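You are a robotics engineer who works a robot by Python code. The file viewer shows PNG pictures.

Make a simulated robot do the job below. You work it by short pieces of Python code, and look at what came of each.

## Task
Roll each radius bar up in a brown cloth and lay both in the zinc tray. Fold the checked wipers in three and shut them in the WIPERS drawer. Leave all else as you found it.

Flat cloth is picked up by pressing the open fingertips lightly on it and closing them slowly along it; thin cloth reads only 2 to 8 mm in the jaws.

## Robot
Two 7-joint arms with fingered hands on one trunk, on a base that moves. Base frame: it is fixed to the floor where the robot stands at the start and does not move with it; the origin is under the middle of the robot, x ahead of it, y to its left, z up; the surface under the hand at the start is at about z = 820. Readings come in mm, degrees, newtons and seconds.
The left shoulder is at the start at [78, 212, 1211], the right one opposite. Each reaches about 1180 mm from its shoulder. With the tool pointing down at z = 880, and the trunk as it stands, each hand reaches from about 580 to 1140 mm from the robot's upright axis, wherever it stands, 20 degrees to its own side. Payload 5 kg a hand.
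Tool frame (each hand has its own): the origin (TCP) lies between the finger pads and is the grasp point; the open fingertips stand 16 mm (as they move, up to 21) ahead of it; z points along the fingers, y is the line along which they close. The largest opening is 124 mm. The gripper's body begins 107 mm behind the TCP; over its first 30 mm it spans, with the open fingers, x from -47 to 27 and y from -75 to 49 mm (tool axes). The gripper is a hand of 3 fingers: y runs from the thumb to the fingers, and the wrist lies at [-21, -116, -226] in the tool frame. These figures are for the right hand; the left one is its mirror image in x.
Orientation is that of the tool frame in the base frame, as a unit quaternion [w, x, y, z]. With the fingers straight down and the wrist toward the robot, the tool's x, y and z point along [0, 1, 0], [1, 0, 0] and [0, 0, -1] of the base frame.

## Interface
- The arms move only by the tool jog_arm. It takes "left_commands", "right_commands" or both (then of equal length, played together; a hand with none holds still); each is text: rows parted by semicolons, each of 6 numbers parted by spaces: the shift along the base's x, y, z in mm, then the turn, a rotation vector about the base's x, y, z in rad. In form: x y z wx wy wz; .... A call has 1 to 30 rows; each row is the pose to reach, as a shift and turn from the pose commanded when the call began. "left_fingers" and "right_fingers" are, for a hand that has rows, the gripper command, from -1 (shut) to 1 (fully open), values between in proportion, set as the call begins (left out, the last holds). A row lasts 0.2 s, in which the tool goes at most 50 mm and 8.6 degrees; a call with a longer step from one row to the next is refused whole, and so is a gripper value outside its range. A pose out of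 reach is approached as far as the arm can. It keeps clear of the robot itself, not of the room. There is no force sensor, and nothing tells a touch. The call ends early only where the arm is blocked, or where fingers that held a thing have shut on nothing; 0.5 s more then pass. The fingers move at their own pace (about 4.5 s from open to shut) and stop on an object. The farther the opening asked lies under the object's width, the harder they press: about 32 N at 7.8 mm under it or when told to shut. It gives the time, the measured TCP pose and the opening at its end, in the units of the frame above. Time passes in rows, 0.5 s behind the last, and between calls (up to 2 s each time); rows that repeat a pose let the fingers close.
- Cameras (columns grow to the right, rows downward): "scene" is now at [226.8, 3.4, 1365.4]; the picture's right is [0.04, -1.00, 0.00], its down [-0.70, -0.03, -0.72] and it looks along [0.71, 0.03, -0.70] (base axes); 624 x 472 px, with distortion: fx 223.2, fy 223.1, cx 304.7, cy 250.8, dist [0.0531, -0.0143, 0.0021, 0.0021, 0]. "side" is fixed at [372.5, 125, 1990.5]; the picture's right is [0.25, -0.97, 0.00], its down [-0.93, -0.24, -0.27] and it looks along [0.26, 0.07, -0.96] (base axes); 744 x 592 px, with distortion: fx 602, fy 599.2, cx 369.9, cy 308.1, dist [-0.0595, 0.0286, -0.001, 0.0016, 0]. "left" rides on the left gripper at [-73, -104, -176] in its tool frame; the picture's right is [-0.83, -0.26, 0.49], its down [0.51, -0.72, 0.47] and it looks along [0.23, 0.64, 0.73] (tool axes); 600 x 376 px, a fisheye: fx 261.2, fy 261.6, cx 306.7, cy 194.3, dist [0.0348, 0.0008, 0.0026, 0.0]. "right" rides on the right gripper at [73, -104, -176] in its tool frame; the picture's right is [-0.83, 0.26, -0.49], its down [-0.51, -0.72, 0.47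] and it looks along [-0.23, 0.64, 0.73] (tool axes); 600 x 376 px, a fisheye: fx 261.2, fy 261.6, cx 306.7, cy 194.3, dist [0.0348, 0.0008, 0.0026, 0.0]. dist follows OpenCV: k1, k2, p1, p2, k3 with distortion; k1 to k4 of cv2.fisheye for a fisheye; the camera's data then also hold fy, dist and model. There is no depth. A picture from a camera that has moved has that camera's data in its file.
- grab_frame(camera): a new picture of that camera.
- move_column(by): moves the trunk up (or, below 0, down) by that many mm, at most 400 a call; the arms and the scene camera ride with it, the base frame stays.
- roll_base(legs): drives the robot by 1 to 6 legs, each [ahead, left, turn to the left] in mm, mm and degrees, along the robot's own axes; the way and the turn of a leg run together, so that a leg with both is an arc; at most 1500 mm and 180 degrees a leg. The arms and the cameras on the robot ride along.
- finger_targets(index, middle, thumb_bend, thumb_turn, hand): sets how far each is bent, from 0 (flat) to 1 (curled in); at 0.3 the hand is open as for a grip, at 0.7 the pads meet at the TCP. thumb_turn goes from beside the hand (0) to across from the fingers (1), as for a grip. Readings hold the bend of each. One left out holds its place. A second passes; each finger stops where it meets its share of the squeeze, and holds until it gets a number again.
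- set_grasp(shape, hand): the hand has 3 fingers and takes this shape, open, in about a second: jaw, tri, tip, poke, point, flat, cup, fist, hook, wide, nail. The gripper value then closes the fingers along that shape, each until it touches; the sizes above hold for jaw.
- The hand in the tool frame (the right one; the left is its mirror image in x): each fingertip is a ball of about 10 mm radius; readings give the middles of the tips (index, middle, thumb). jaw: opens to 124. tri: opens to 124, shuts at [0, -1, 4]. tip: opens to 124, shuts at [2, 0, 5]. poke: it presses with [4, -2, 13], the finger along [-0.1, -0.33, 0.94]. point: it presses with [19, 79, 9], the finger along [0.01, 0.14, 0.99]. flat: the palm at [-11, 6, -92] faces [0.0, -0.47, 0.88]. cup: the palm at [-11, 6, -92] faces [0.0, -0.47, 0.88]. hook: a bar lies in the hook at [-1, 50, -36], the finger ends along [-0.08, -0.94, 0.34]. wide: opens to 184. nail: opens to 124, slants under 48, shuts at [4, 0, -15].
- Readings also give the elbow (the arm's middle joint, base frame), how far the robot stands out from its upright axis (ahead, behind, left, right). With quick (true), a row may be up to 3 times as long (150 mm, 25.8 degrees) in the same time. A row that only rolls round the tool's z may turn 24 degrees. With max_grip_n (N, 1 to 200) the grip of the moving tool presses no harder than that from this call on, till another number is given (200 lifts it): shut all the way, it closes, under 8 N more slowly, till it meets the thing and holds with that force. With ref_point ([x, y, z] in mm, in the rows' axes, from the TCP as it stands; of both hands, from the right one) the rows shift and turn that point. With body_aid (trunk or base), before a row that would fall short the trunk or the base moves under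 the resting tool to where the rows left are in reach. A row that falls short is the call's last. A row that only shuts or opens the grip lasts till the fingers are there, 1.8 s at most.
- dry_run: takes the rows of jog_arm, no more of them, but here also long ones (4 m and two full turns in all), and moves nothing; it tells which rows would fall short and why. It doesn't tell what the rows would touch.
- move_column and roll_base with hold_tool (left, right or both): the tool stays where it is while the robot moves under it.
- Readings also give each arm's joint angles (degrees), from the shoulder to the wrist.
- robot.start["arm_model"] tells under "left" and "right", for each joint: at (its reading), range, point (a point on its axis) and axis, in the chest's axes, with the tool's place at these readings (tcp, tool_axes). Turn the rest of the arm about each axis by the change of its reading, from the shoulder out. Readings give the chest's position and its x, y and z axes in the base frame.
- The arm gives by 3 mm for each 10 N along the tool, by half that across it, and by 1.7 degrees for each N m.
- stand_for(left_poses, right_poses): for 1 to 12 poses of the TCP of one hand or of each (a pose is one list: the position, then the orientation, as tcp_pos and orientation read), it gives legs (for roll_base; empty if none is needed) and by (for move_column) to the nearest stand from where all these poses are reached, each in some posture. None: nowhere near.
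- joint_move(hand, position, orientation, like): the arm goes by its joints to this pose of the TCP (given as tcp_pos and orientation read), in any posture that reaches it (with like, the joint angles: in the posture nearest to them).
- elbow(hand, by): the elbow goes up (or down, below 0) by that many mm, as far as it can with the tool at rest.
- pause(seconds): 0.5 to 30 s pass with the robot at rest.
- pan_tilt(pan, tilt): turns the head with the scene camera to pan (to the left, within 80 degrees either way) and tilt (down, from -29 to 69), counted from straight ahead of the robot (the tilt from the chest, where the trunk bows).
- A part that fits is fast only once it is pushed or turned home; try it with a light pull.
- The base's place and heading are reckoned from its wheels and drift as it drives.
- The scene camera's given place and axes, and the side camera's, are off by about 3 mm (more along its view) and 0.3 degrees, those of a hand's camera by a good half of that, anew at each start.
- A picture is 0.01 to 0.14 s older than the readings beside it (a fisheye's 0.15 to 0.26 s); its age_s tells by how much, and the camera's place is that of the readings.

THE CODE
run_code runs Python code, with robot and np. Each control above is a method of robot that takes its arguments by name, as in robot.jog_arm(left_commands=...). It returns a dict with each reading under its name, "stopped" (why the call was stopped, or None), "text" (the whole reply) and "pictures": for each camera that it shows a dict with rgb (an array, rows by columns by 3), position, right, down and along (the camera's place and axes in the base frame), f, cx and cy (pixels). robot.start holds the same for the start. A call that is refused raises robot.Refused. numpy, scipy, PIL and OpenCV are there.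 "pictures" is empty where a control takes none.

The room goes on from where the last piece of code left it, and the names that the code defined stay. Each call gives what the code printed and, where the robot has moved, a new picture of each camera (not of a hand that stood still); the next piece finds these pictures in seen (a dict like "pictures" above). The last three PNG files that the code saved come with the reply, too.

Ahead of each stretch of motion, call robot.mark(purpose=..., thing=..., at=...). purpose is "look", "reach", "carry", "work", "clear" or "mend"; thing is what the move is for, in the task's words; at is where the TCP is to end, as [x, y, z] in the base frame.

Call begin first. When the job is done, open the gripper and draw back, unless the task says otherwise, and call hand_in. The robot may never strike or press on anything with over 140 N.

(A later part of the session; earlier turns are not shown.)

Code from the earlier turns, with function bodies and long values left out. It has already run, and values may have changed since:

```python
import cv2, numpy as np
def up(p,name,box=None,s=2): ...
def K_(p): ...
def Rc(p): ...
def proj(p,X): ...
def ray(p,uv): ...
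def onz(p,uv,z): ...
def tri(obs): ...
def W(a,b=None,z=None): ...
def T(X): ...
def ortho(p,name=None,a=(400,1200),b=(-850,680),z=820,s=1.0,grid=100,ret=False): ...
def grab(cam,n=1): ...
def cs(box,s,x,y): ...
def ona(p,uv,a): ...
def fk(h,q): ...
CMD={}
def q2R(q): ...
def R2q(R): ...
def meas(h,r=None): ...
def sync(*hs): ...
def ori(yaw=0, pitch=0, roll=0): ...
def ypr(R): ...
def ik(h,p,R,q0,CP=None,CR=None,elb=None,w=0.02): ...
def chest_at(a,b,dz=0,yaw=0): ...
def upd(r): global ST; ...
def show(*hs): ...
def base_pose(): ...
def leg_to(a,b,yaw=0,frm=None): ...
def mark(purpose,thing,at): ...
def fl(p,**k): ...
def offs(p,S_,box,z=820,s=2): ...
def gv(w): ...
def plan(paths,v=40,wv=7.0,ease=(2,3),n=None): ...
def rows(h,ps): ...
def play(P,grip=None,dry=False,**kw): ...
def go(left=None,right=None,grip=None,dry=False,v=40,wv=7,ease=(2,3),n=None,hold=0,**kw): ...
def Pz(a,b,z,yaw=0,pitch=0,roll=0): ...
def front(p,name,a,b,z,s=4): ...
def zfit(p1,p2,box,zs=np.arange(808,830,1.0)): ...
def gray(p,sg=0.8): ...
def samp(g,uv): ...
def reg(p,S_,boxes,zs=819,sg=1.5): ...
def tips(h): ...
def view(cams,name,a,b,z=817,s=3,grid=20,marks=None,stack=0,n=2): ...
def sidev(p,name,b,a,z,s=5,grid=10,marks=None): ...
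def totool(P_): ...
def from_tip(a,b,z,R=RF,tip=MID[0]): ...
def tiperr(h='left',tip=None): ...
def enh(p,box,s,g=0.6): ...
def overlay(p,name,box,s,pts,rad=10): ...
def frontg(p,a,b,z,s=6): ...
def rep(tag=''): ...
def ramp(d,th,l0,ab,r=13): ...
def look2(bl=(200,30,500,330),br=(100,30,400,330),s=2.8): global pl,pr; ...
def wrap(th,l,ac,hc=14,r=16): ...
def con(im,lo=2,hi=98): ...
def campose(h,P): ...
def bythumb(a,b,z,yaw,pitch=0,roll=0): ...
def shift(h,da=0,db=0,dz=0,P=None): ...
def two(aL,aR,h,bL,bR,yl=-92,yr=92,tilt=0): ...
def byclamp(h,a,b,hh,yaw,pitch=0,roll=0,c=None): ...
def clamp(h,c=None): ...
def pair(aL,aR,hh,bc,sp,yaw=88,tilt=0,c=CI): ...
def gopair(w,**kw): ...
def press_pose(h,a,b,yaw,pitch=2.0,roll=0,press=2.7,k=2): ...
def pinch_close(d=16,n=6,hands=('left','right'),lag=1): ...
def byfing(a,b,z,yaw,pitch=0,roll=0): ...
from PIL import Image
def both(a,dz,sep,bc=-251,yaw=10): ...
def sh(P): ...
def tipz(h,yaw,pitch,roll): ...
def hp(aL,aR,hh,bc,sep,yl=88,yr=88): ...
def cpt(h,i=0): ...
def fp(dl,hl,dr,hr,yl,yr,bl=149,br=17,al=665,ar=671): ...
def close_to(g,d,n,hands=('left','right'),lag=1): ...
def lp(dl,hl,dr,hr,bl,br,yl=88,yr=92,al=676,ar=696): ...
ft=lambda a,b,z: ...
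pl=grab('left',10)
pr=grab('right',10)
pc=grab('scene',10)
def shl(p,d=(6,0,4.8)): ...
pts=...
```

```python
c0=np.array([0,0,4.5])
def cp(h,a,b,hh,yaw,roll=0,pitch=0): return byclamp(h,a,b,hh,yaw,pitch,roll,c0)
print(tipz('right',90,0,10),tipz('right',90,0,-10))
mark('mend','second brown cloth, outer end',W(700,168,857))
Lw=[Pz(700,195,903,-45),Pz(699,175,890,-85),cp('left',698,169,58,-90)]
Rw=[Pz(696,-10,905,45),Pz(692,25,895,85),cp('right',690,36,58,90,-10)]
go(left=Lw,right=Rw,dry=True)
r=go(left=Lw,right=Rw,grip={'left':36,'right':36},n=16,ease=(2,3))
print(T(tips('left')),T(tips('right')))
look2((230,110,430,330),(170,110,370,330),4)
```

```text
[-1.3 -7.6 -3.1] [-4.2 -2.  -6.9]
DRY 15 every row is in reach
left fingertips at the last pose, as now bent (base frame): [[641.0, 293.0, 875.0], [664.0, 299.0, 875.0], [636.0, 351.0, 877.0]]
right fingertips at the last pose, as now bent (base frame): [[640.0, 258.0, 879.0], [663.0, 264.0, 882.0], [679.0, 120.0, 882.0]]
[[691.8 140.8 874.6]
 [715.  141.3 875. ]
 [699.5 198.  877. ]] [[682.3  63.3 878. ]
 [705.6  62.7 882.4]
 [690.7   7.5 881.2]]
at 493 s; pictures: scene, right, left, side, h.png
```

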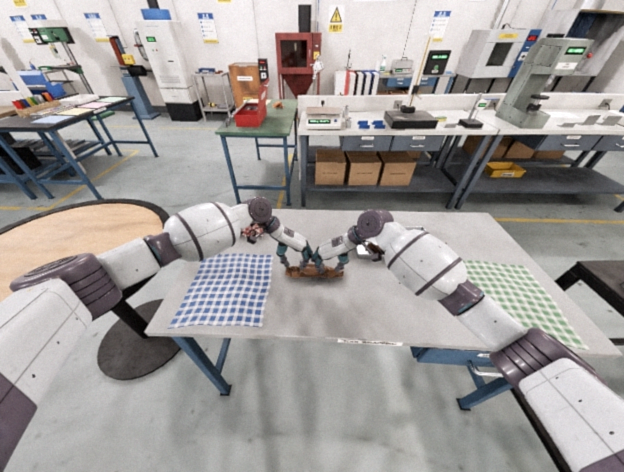

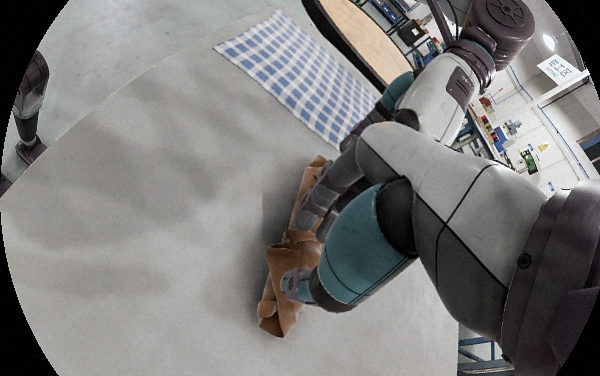

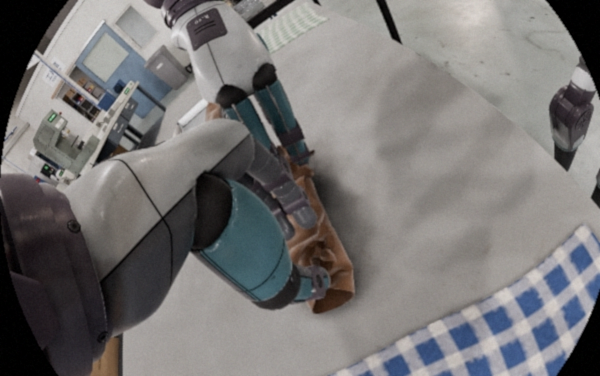

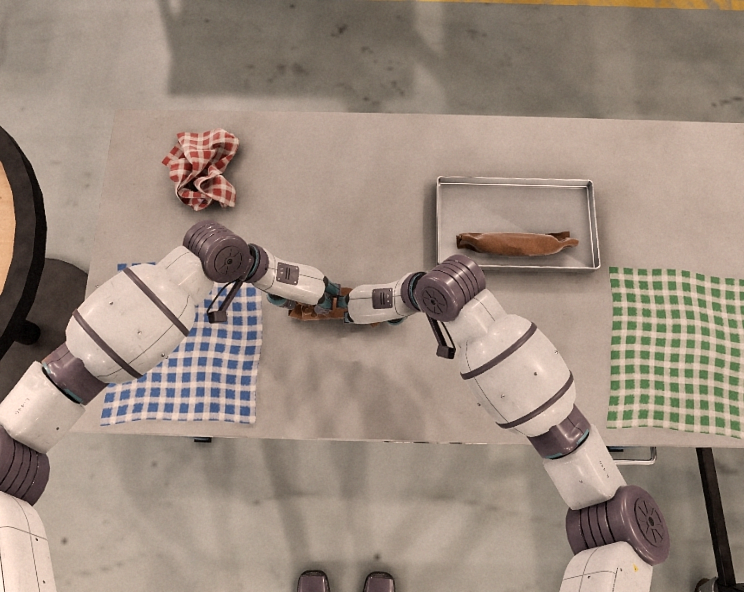

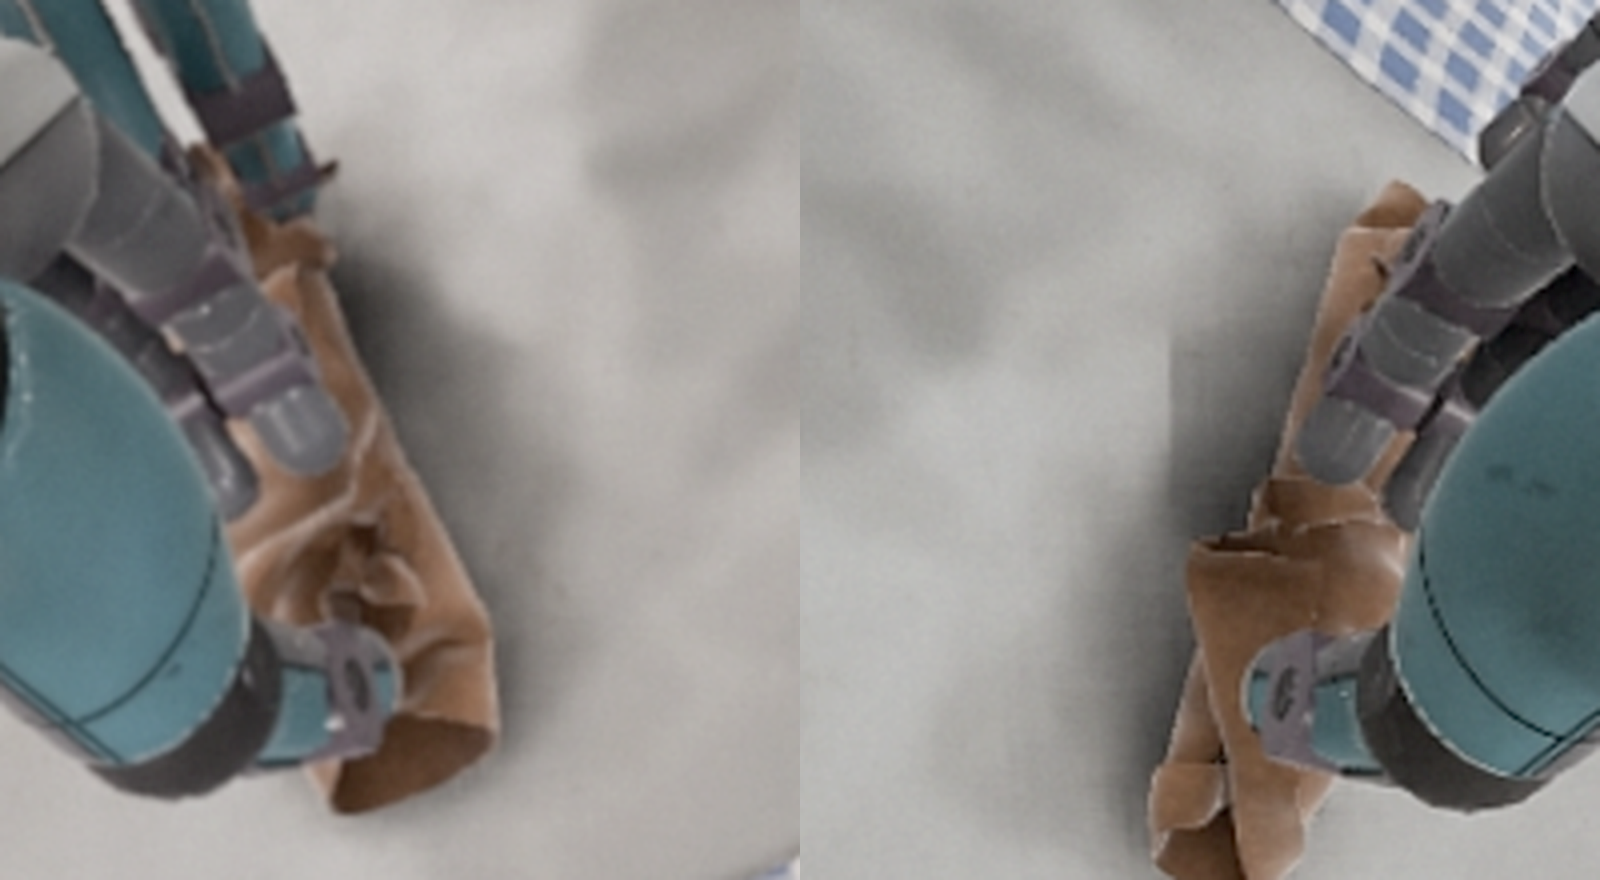

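```python
show('left','right')
ps=grab('side'); psc=grab('scene')
pl=grab('left'); pr=grab('right')
from PIL import Image
Image.fromarray(ps['rgb']).resize((1488,1184),Image.LANCZOS).save('s.png')
Image.fromarray(np.vstack([pl['rgb'],pr['rgb']])).resize((1200,1504),Image.LANCZOS).save('h.png')
Image.fromarray(psc['rgb']).resize((1248,944),Image.LANCZOS).save('c.png')
```

```text
left T [699.3 168.9 879.4] ypr [-90.    0.2  -0. ] err [ 1.3 -0.1 -0.6] w 36.5 bend [0.58, 0.58, 0.58, 1.0] q [ 76.  35. -72.  81.  97. -62. -56.] elb [ 376.  560. 1150.]
right T [690.1  36.6 884.8] ypr [ 89.8   0.3 -10.1] err [0.9 0.6 0.1] w 33.9 bend [0.59, 0.59, 0.59, 1.0] q [ 57.  31. -45.  90.  73. -71. -56.] elb [ 314. -333. 1044.]
at 493 s; pictures: s.png, h.png, c.png
```

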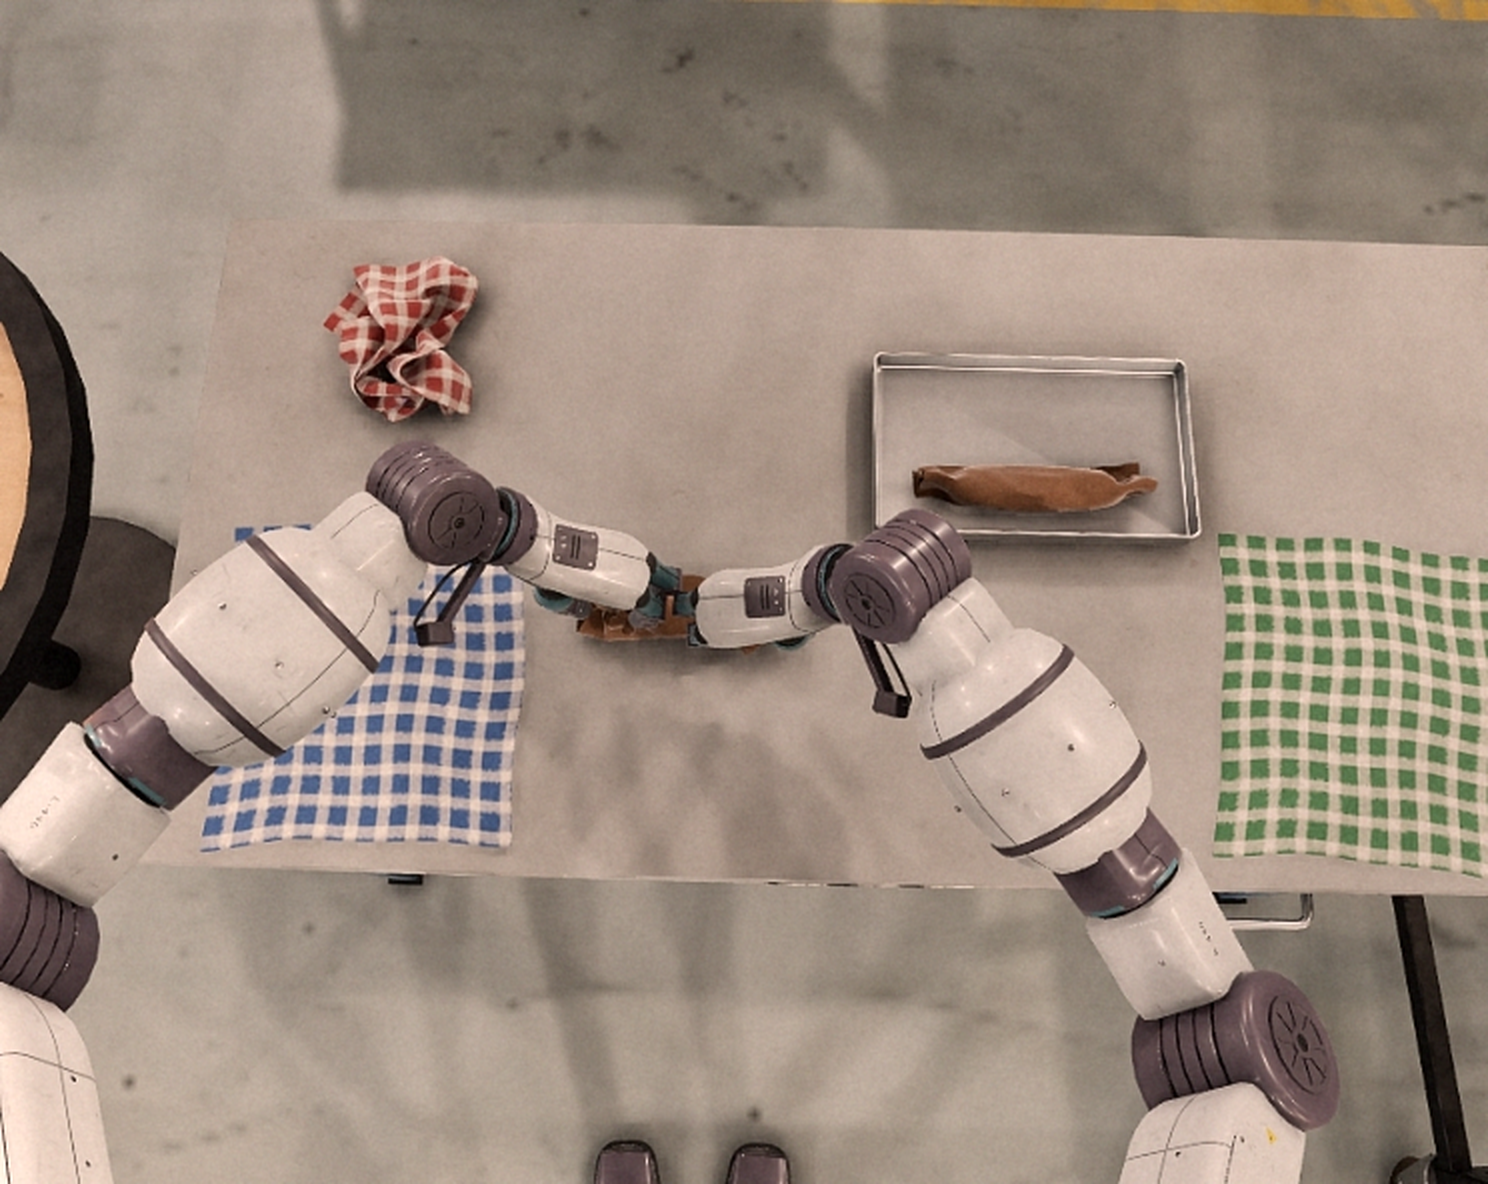

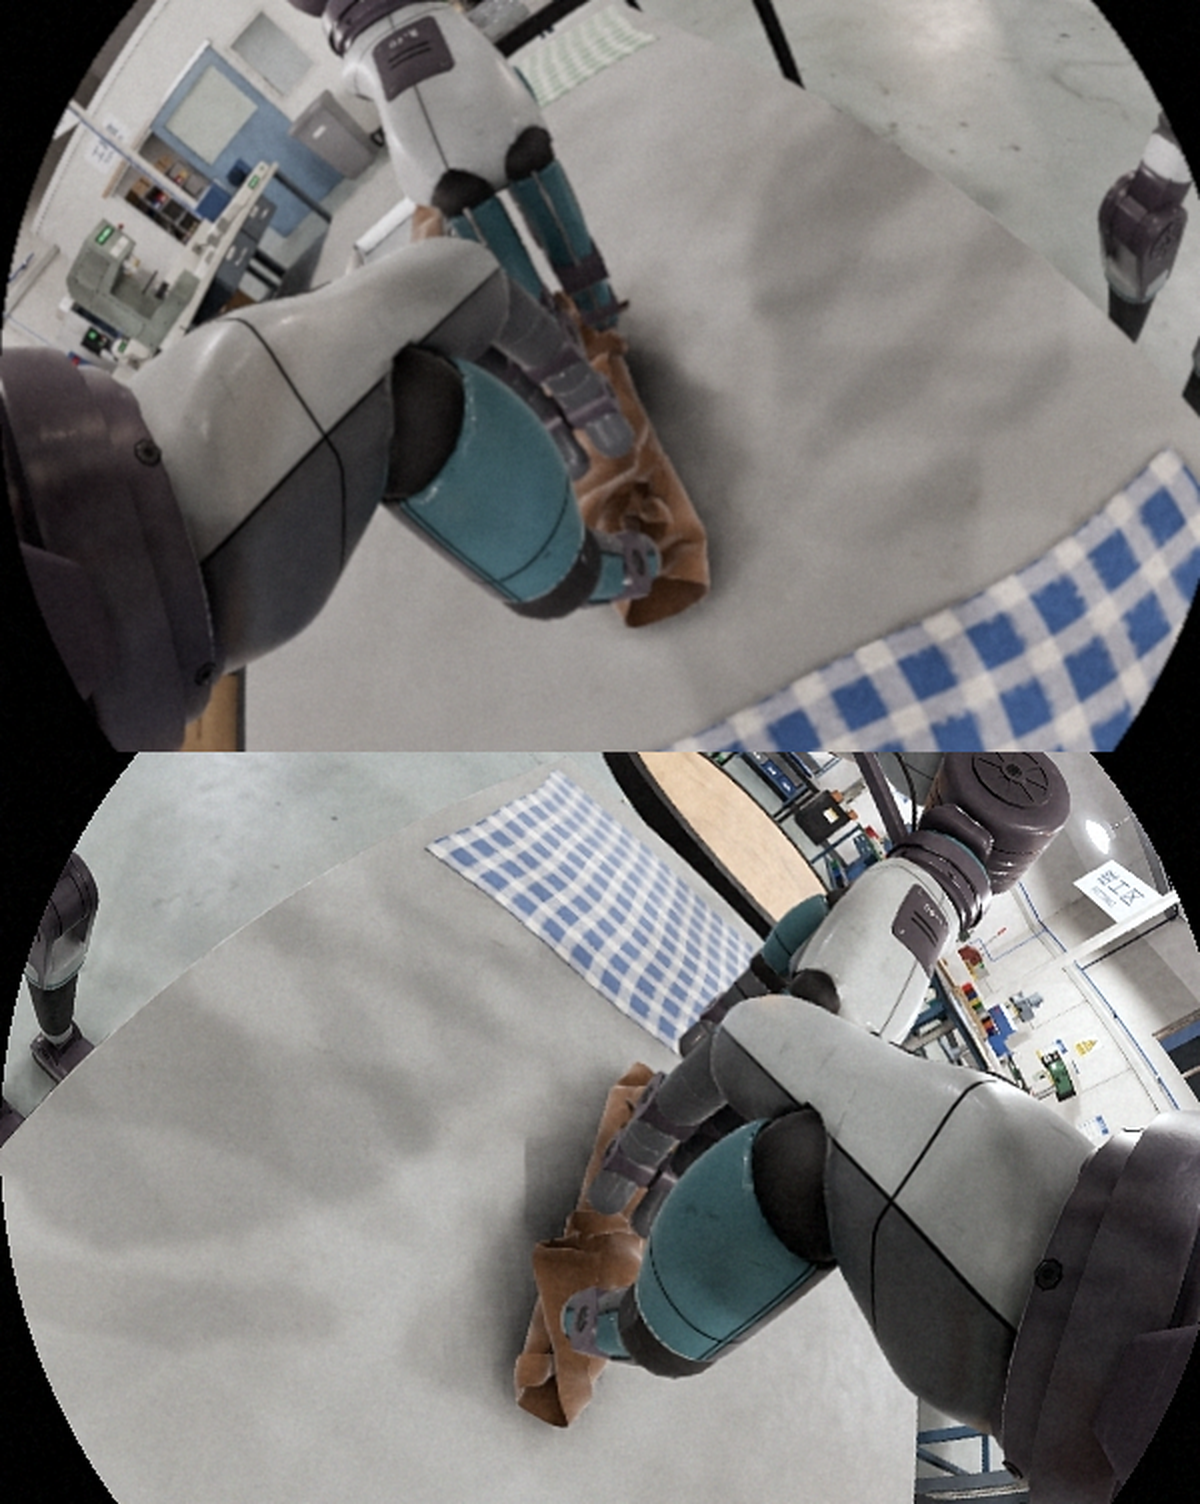

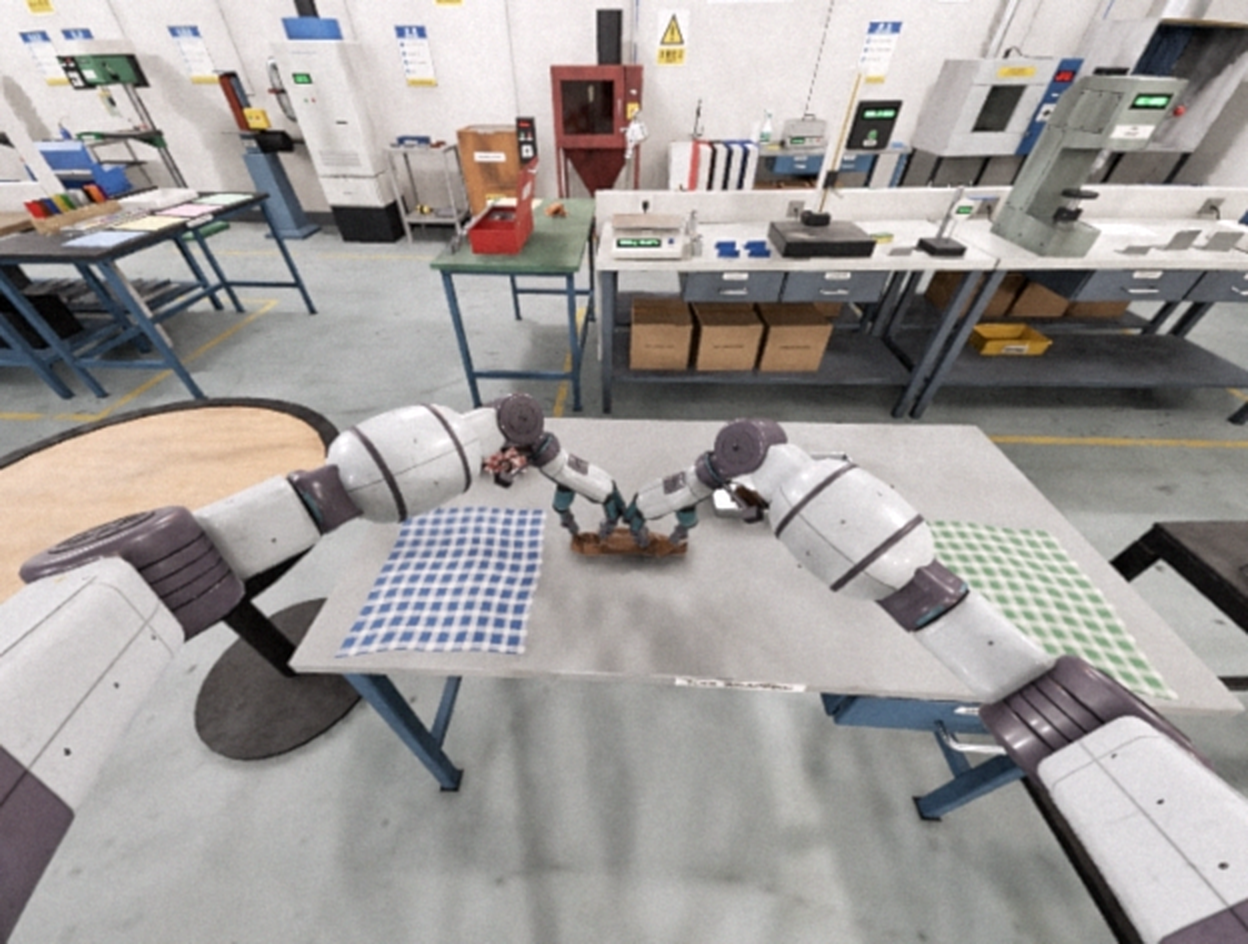

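```python
for h,args in [('left',(698,169,58,-90,0)),('right',(690,36,58,90,-10))]:
    P=cp(h,*args); print(h,P if not isinstance(P,tuple) else (T(P[0]),))
    print(' tips',tips(h))
print(CMD['left'][0] if isinstance(CMD['left'],(tuple,list)) else CMD['left'])
look2((230,130,430,330),(180,170,380,370),4)
```

```text
left (array([698., 169., 880.]),)
 tips [[642.4 292.8 874.6]
 [664.9 298.5 875. ]
 [637.1 350.3 877. ]]
right (array([689.2,  36. , 884.7]),)
 tips [[650.6 215.1 878. ]
 [673.4 219.8 882.4]
 [671.3 162.7 881.2]]
[642.1 321.7 880. ]
at 493 s; pictures: h.png
```

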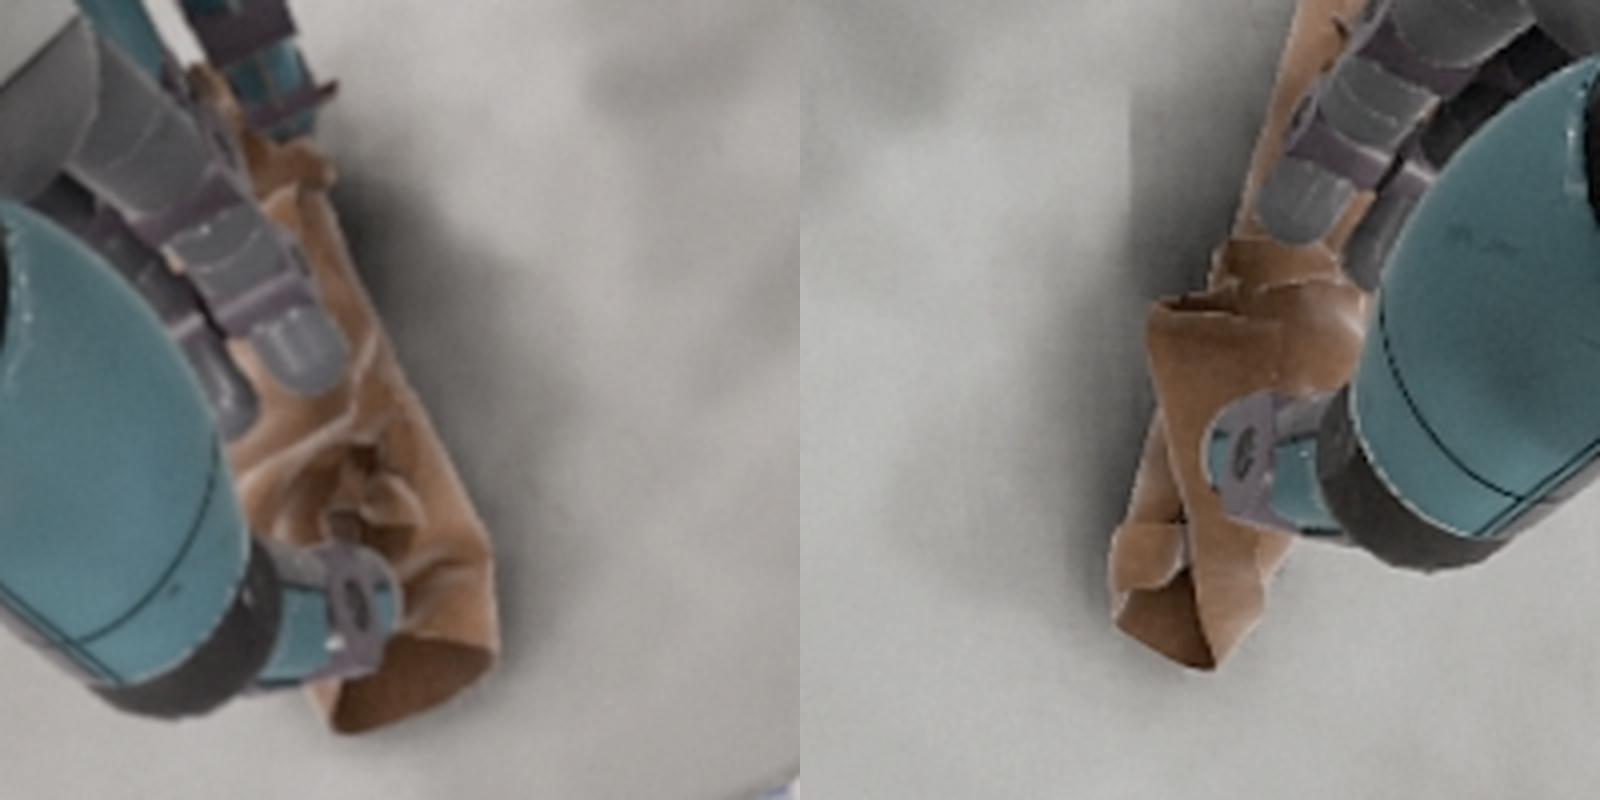

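```python
robot.mark(purpose='reach',thing='outer end of the brown cloth',at=[float(x) for x in W(699,169,857)])
r=go(left=[cp('left',700,169,35,-90,0)],right=[cp('right',690,36,31,90,-10)],v=14,hold=1)
show('left','right')
pl=grab('left');pr=grab('right')
look2((230,130,430,330),(180,170,380,370),4)
```

```text
left T [700.8 170.  857. ] ypr [-90.    0.2  -0. ] err [0.8 1.  0. ] w 36.5 bend [0.58, 0.58, 0.58, 1.0] q [ 74.  34. -72.  79.  96. -61. -58.] elb [ 374.  554. 1140.]
right T [690.1  36.1 857.1] ypr [89.8  0.2 -9.9] err [ 0.9  0.1 -0.6] w 33.9 bend [0.59, 0.59, 0.59, 1.0] q [ 56.  30. -46.  88.  72. -70. -58.] elb [ 308. -329. 1035.]
at 495 s; pictures: scene, right, left, side, h.png
```

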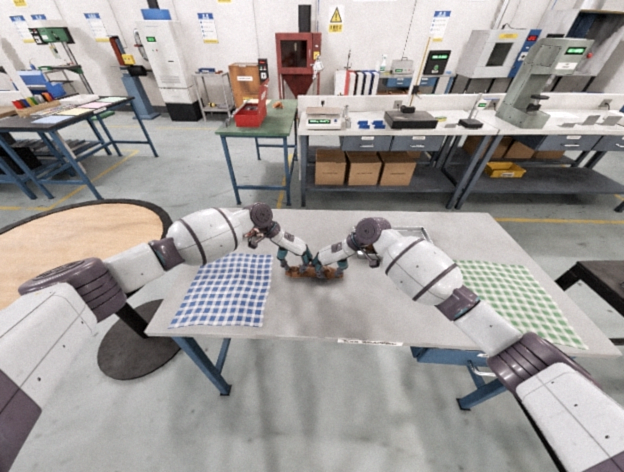

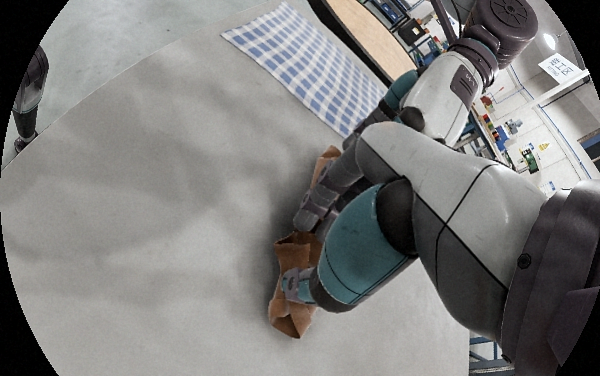

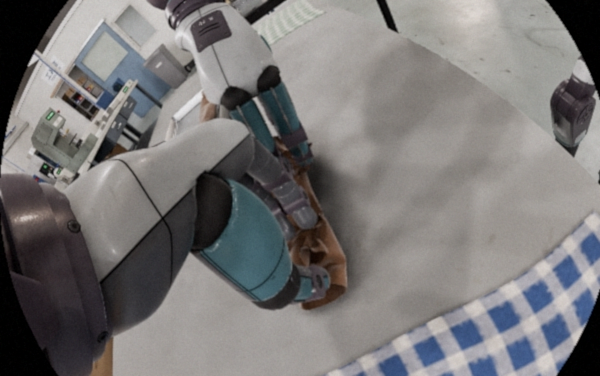

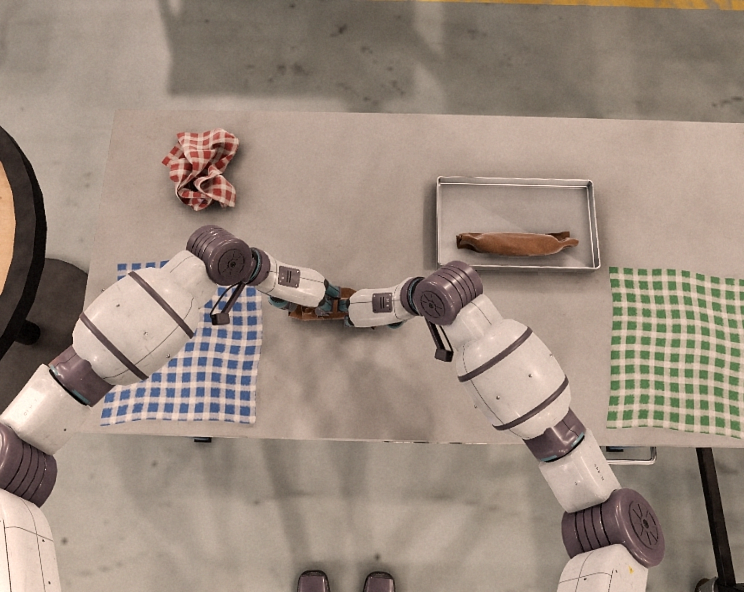

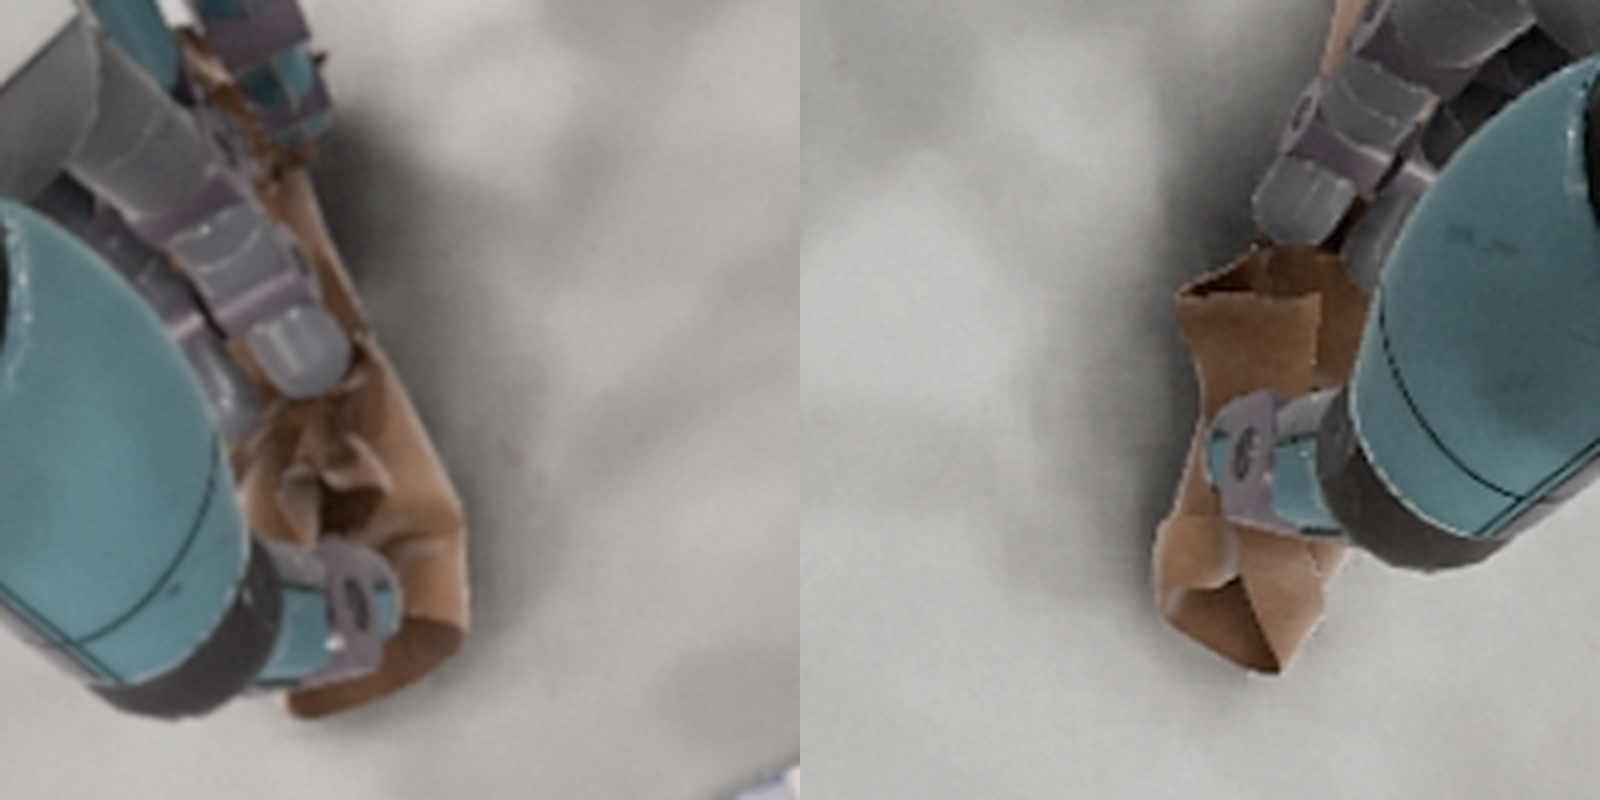

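```python
r=close_to(-1 if False else 0,0,7) if False else None
import inspect
r=go(left=[cp('left',700,169,34,-90,0)],right=[cp('right',690,36,30.5,90,-10)],grip={'left':-1,'right':-1},n=2,hold=6)
show('left','right')
pl=grab('left');pr=grab('right')
look2((230,130,430,330),(180,170,380,370),4)
```

```text
left T [700.6 170.  855.3] ypr [-90.    0.2  -0. ] err [ 0.6  1.  -0.7] w 0.0 bend [0.7, 0.73, 0.7, 1.0] q [ 74.  34. -72.  79.  96. -61. -58.] elb [ 373.  553. 1139.]
right T [690.1  36.3 856.6] ypr [89.8  0.2 -9.9] err [ 0.9  0.3 -0.6] w 0.0 bend [0.7, 0.72, 0.7, 1.0] q [ 56.  30. -46.  88.  72. -70. -58.] elb [ 308. -329. 1035.]
at 499 s; pictures: scene, right, left, side, h.png
```

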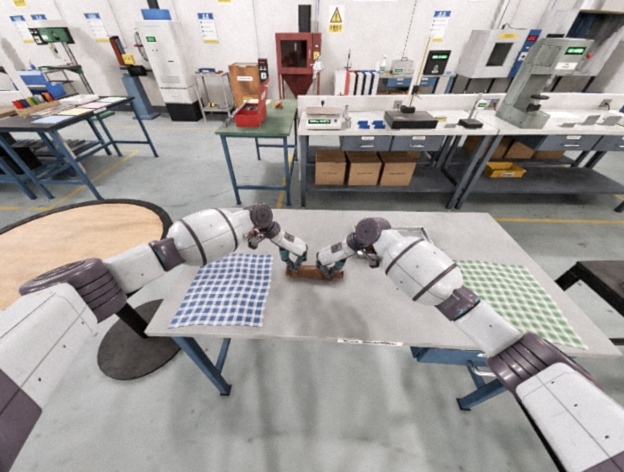

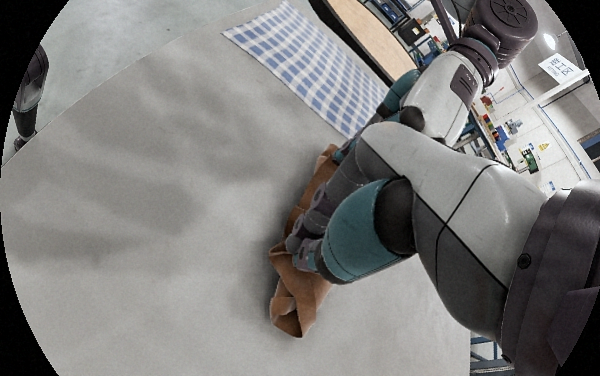

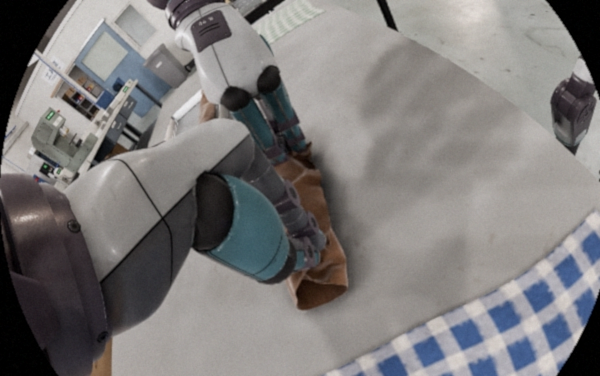

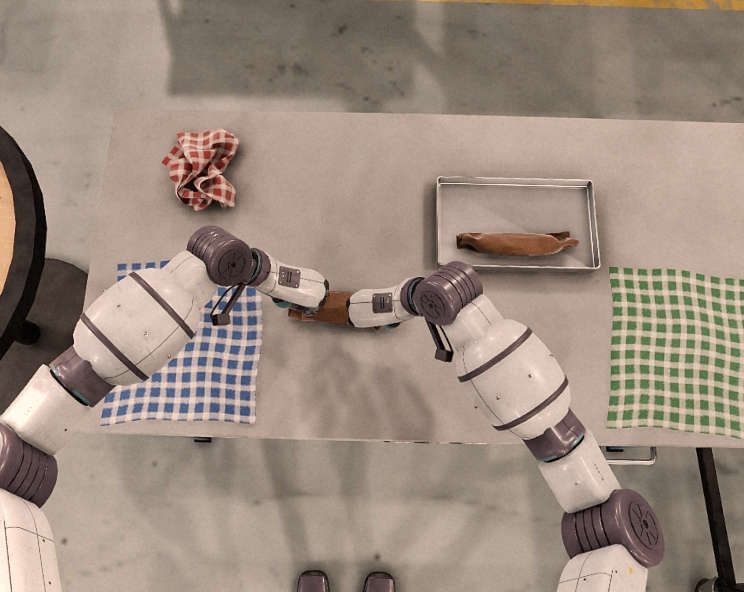

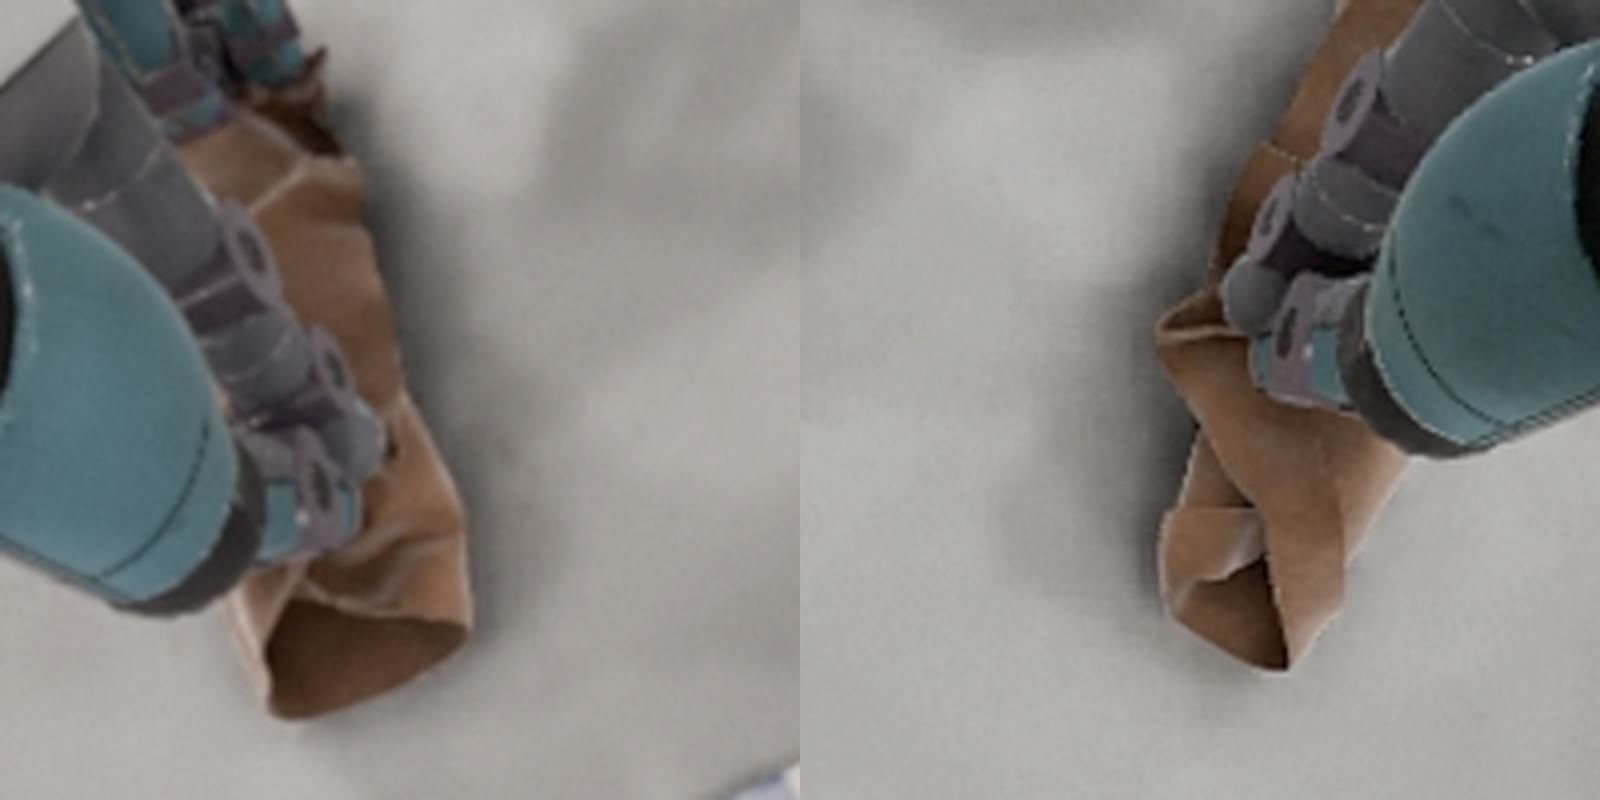

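```python
robot.mark(purpose='work',thing='brown cloth round the radius bar',at=[float(x) for x in W(660,171,857)])
r=go(left=[cp('left',680,170,38,-90,0),cp('left',660,172,35,-90,0)],right=[cp('right',672,35,35,90,-10),cp('right',654,33,32,90,-10)],v=12,hold=0)
show('left','right')
pl=grab('left');pr=grab('right');ps=grab('side')
look2((200,110,430,340),(170,140,400,370),3.4)
view([ps],'s.png',(600,800),(-80,260),z=830,s=4)
```

```text
left T [660.3 172.5 856.8] ypr [-90.    0.2  -0. ] err [ 0.3  0.5 -0.2] w 0.0 bend [0.7, 0.73, 0.7, 1.0] q [ 73.  38. -74.  87.  95. -59. -54.] elb [ 354.  582. 1141.]
right T [653.4  33.3 858.1] ypr [ 89.8   0.3 -10.1] err [ 0.2  0.3 -0.6] w 0.0 bend [0.7, 0.71, 0.7, 1.0] q [ 53.  33. -46.  95.  72. -69. -54.] elb [ 287. -353. 1032.]
at 500 s; pictures: scene, right, left, side, h.png, s.png
```

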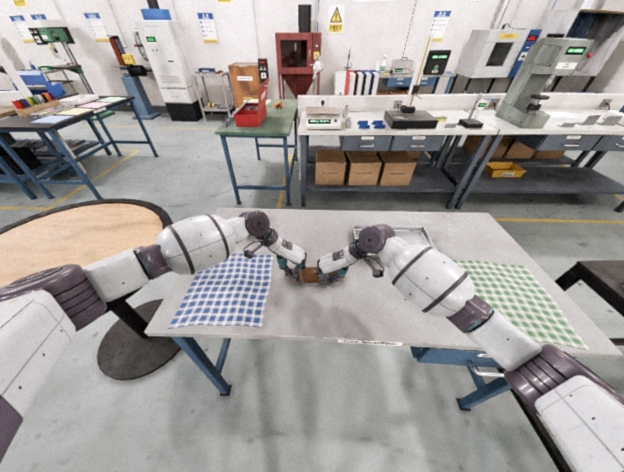

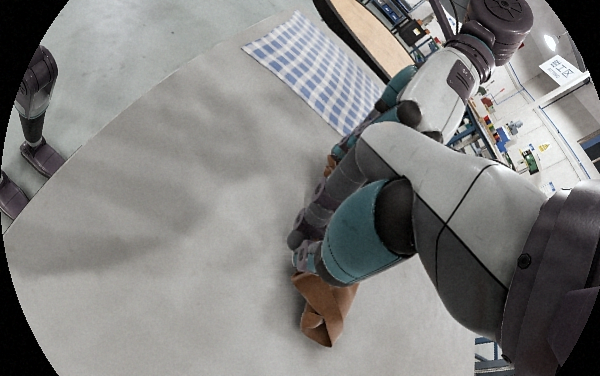

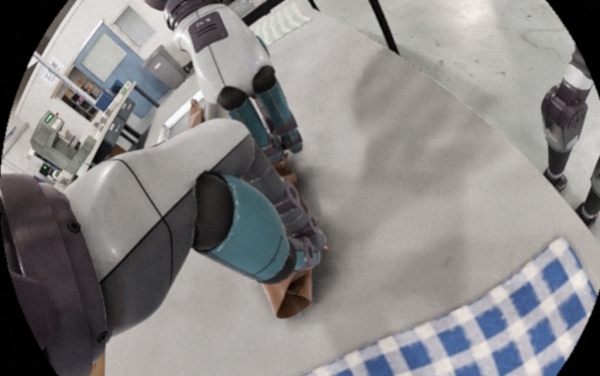

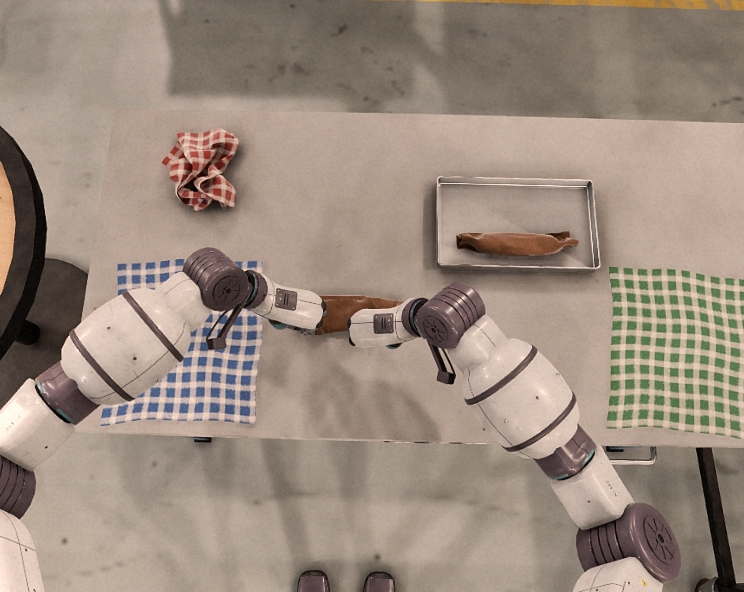

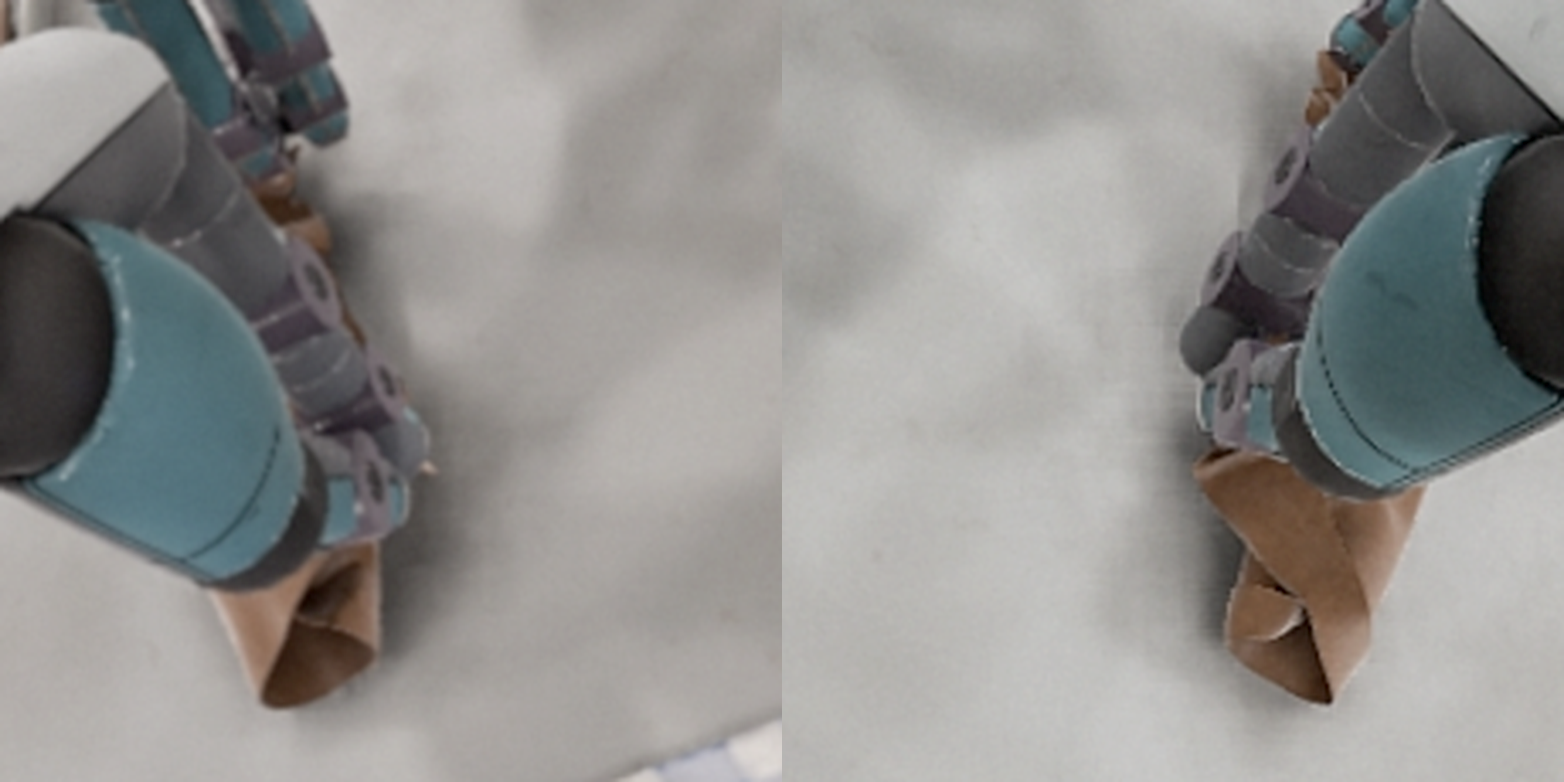

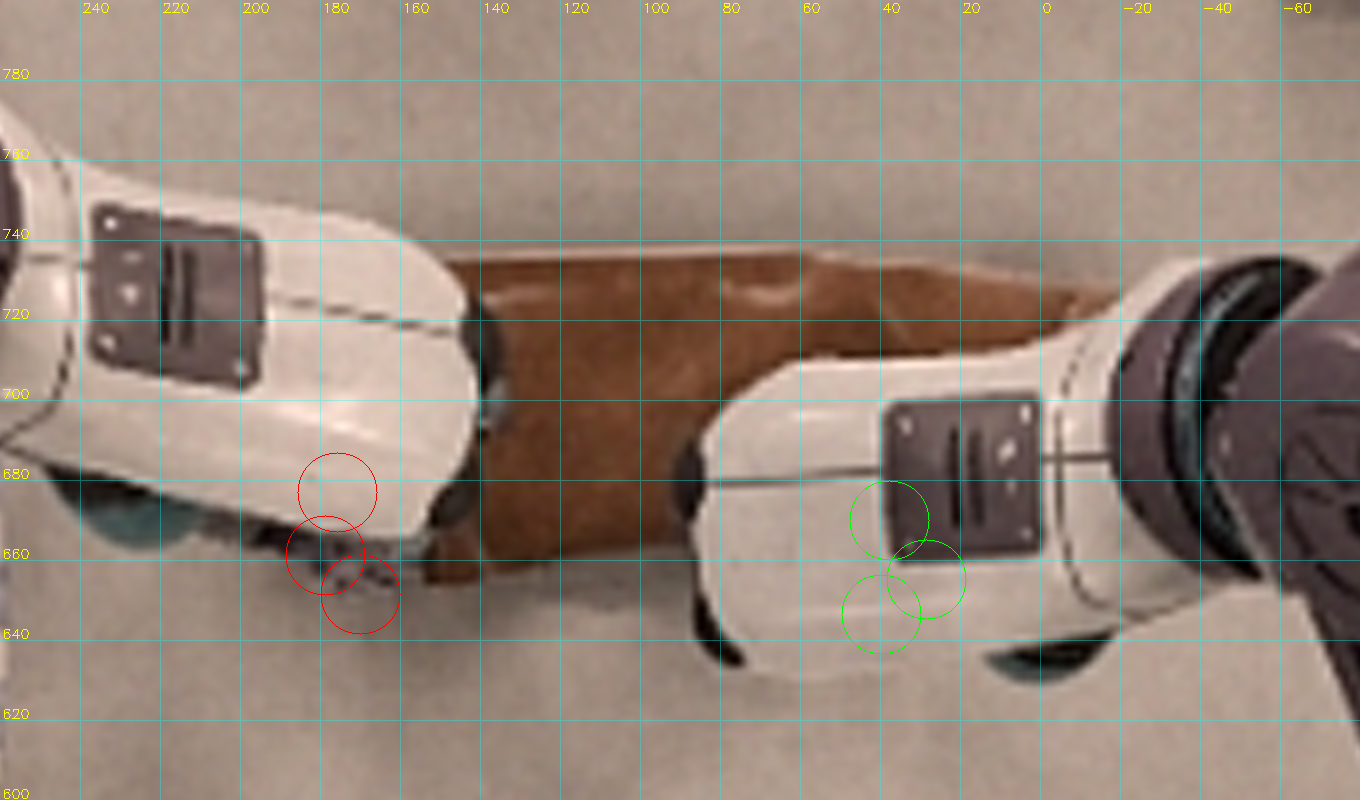

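```python
psc=grab('scene')
a=up(pl,'h1.png',(240,110,340,210),8)
a=up(pr,'h2.png',(270,220,380,360),7)
a=up(psc,'c.png',(270,240,360,300),14)
```

```text
at 500 s; pictures: h1.png, h2.png, c.png
```

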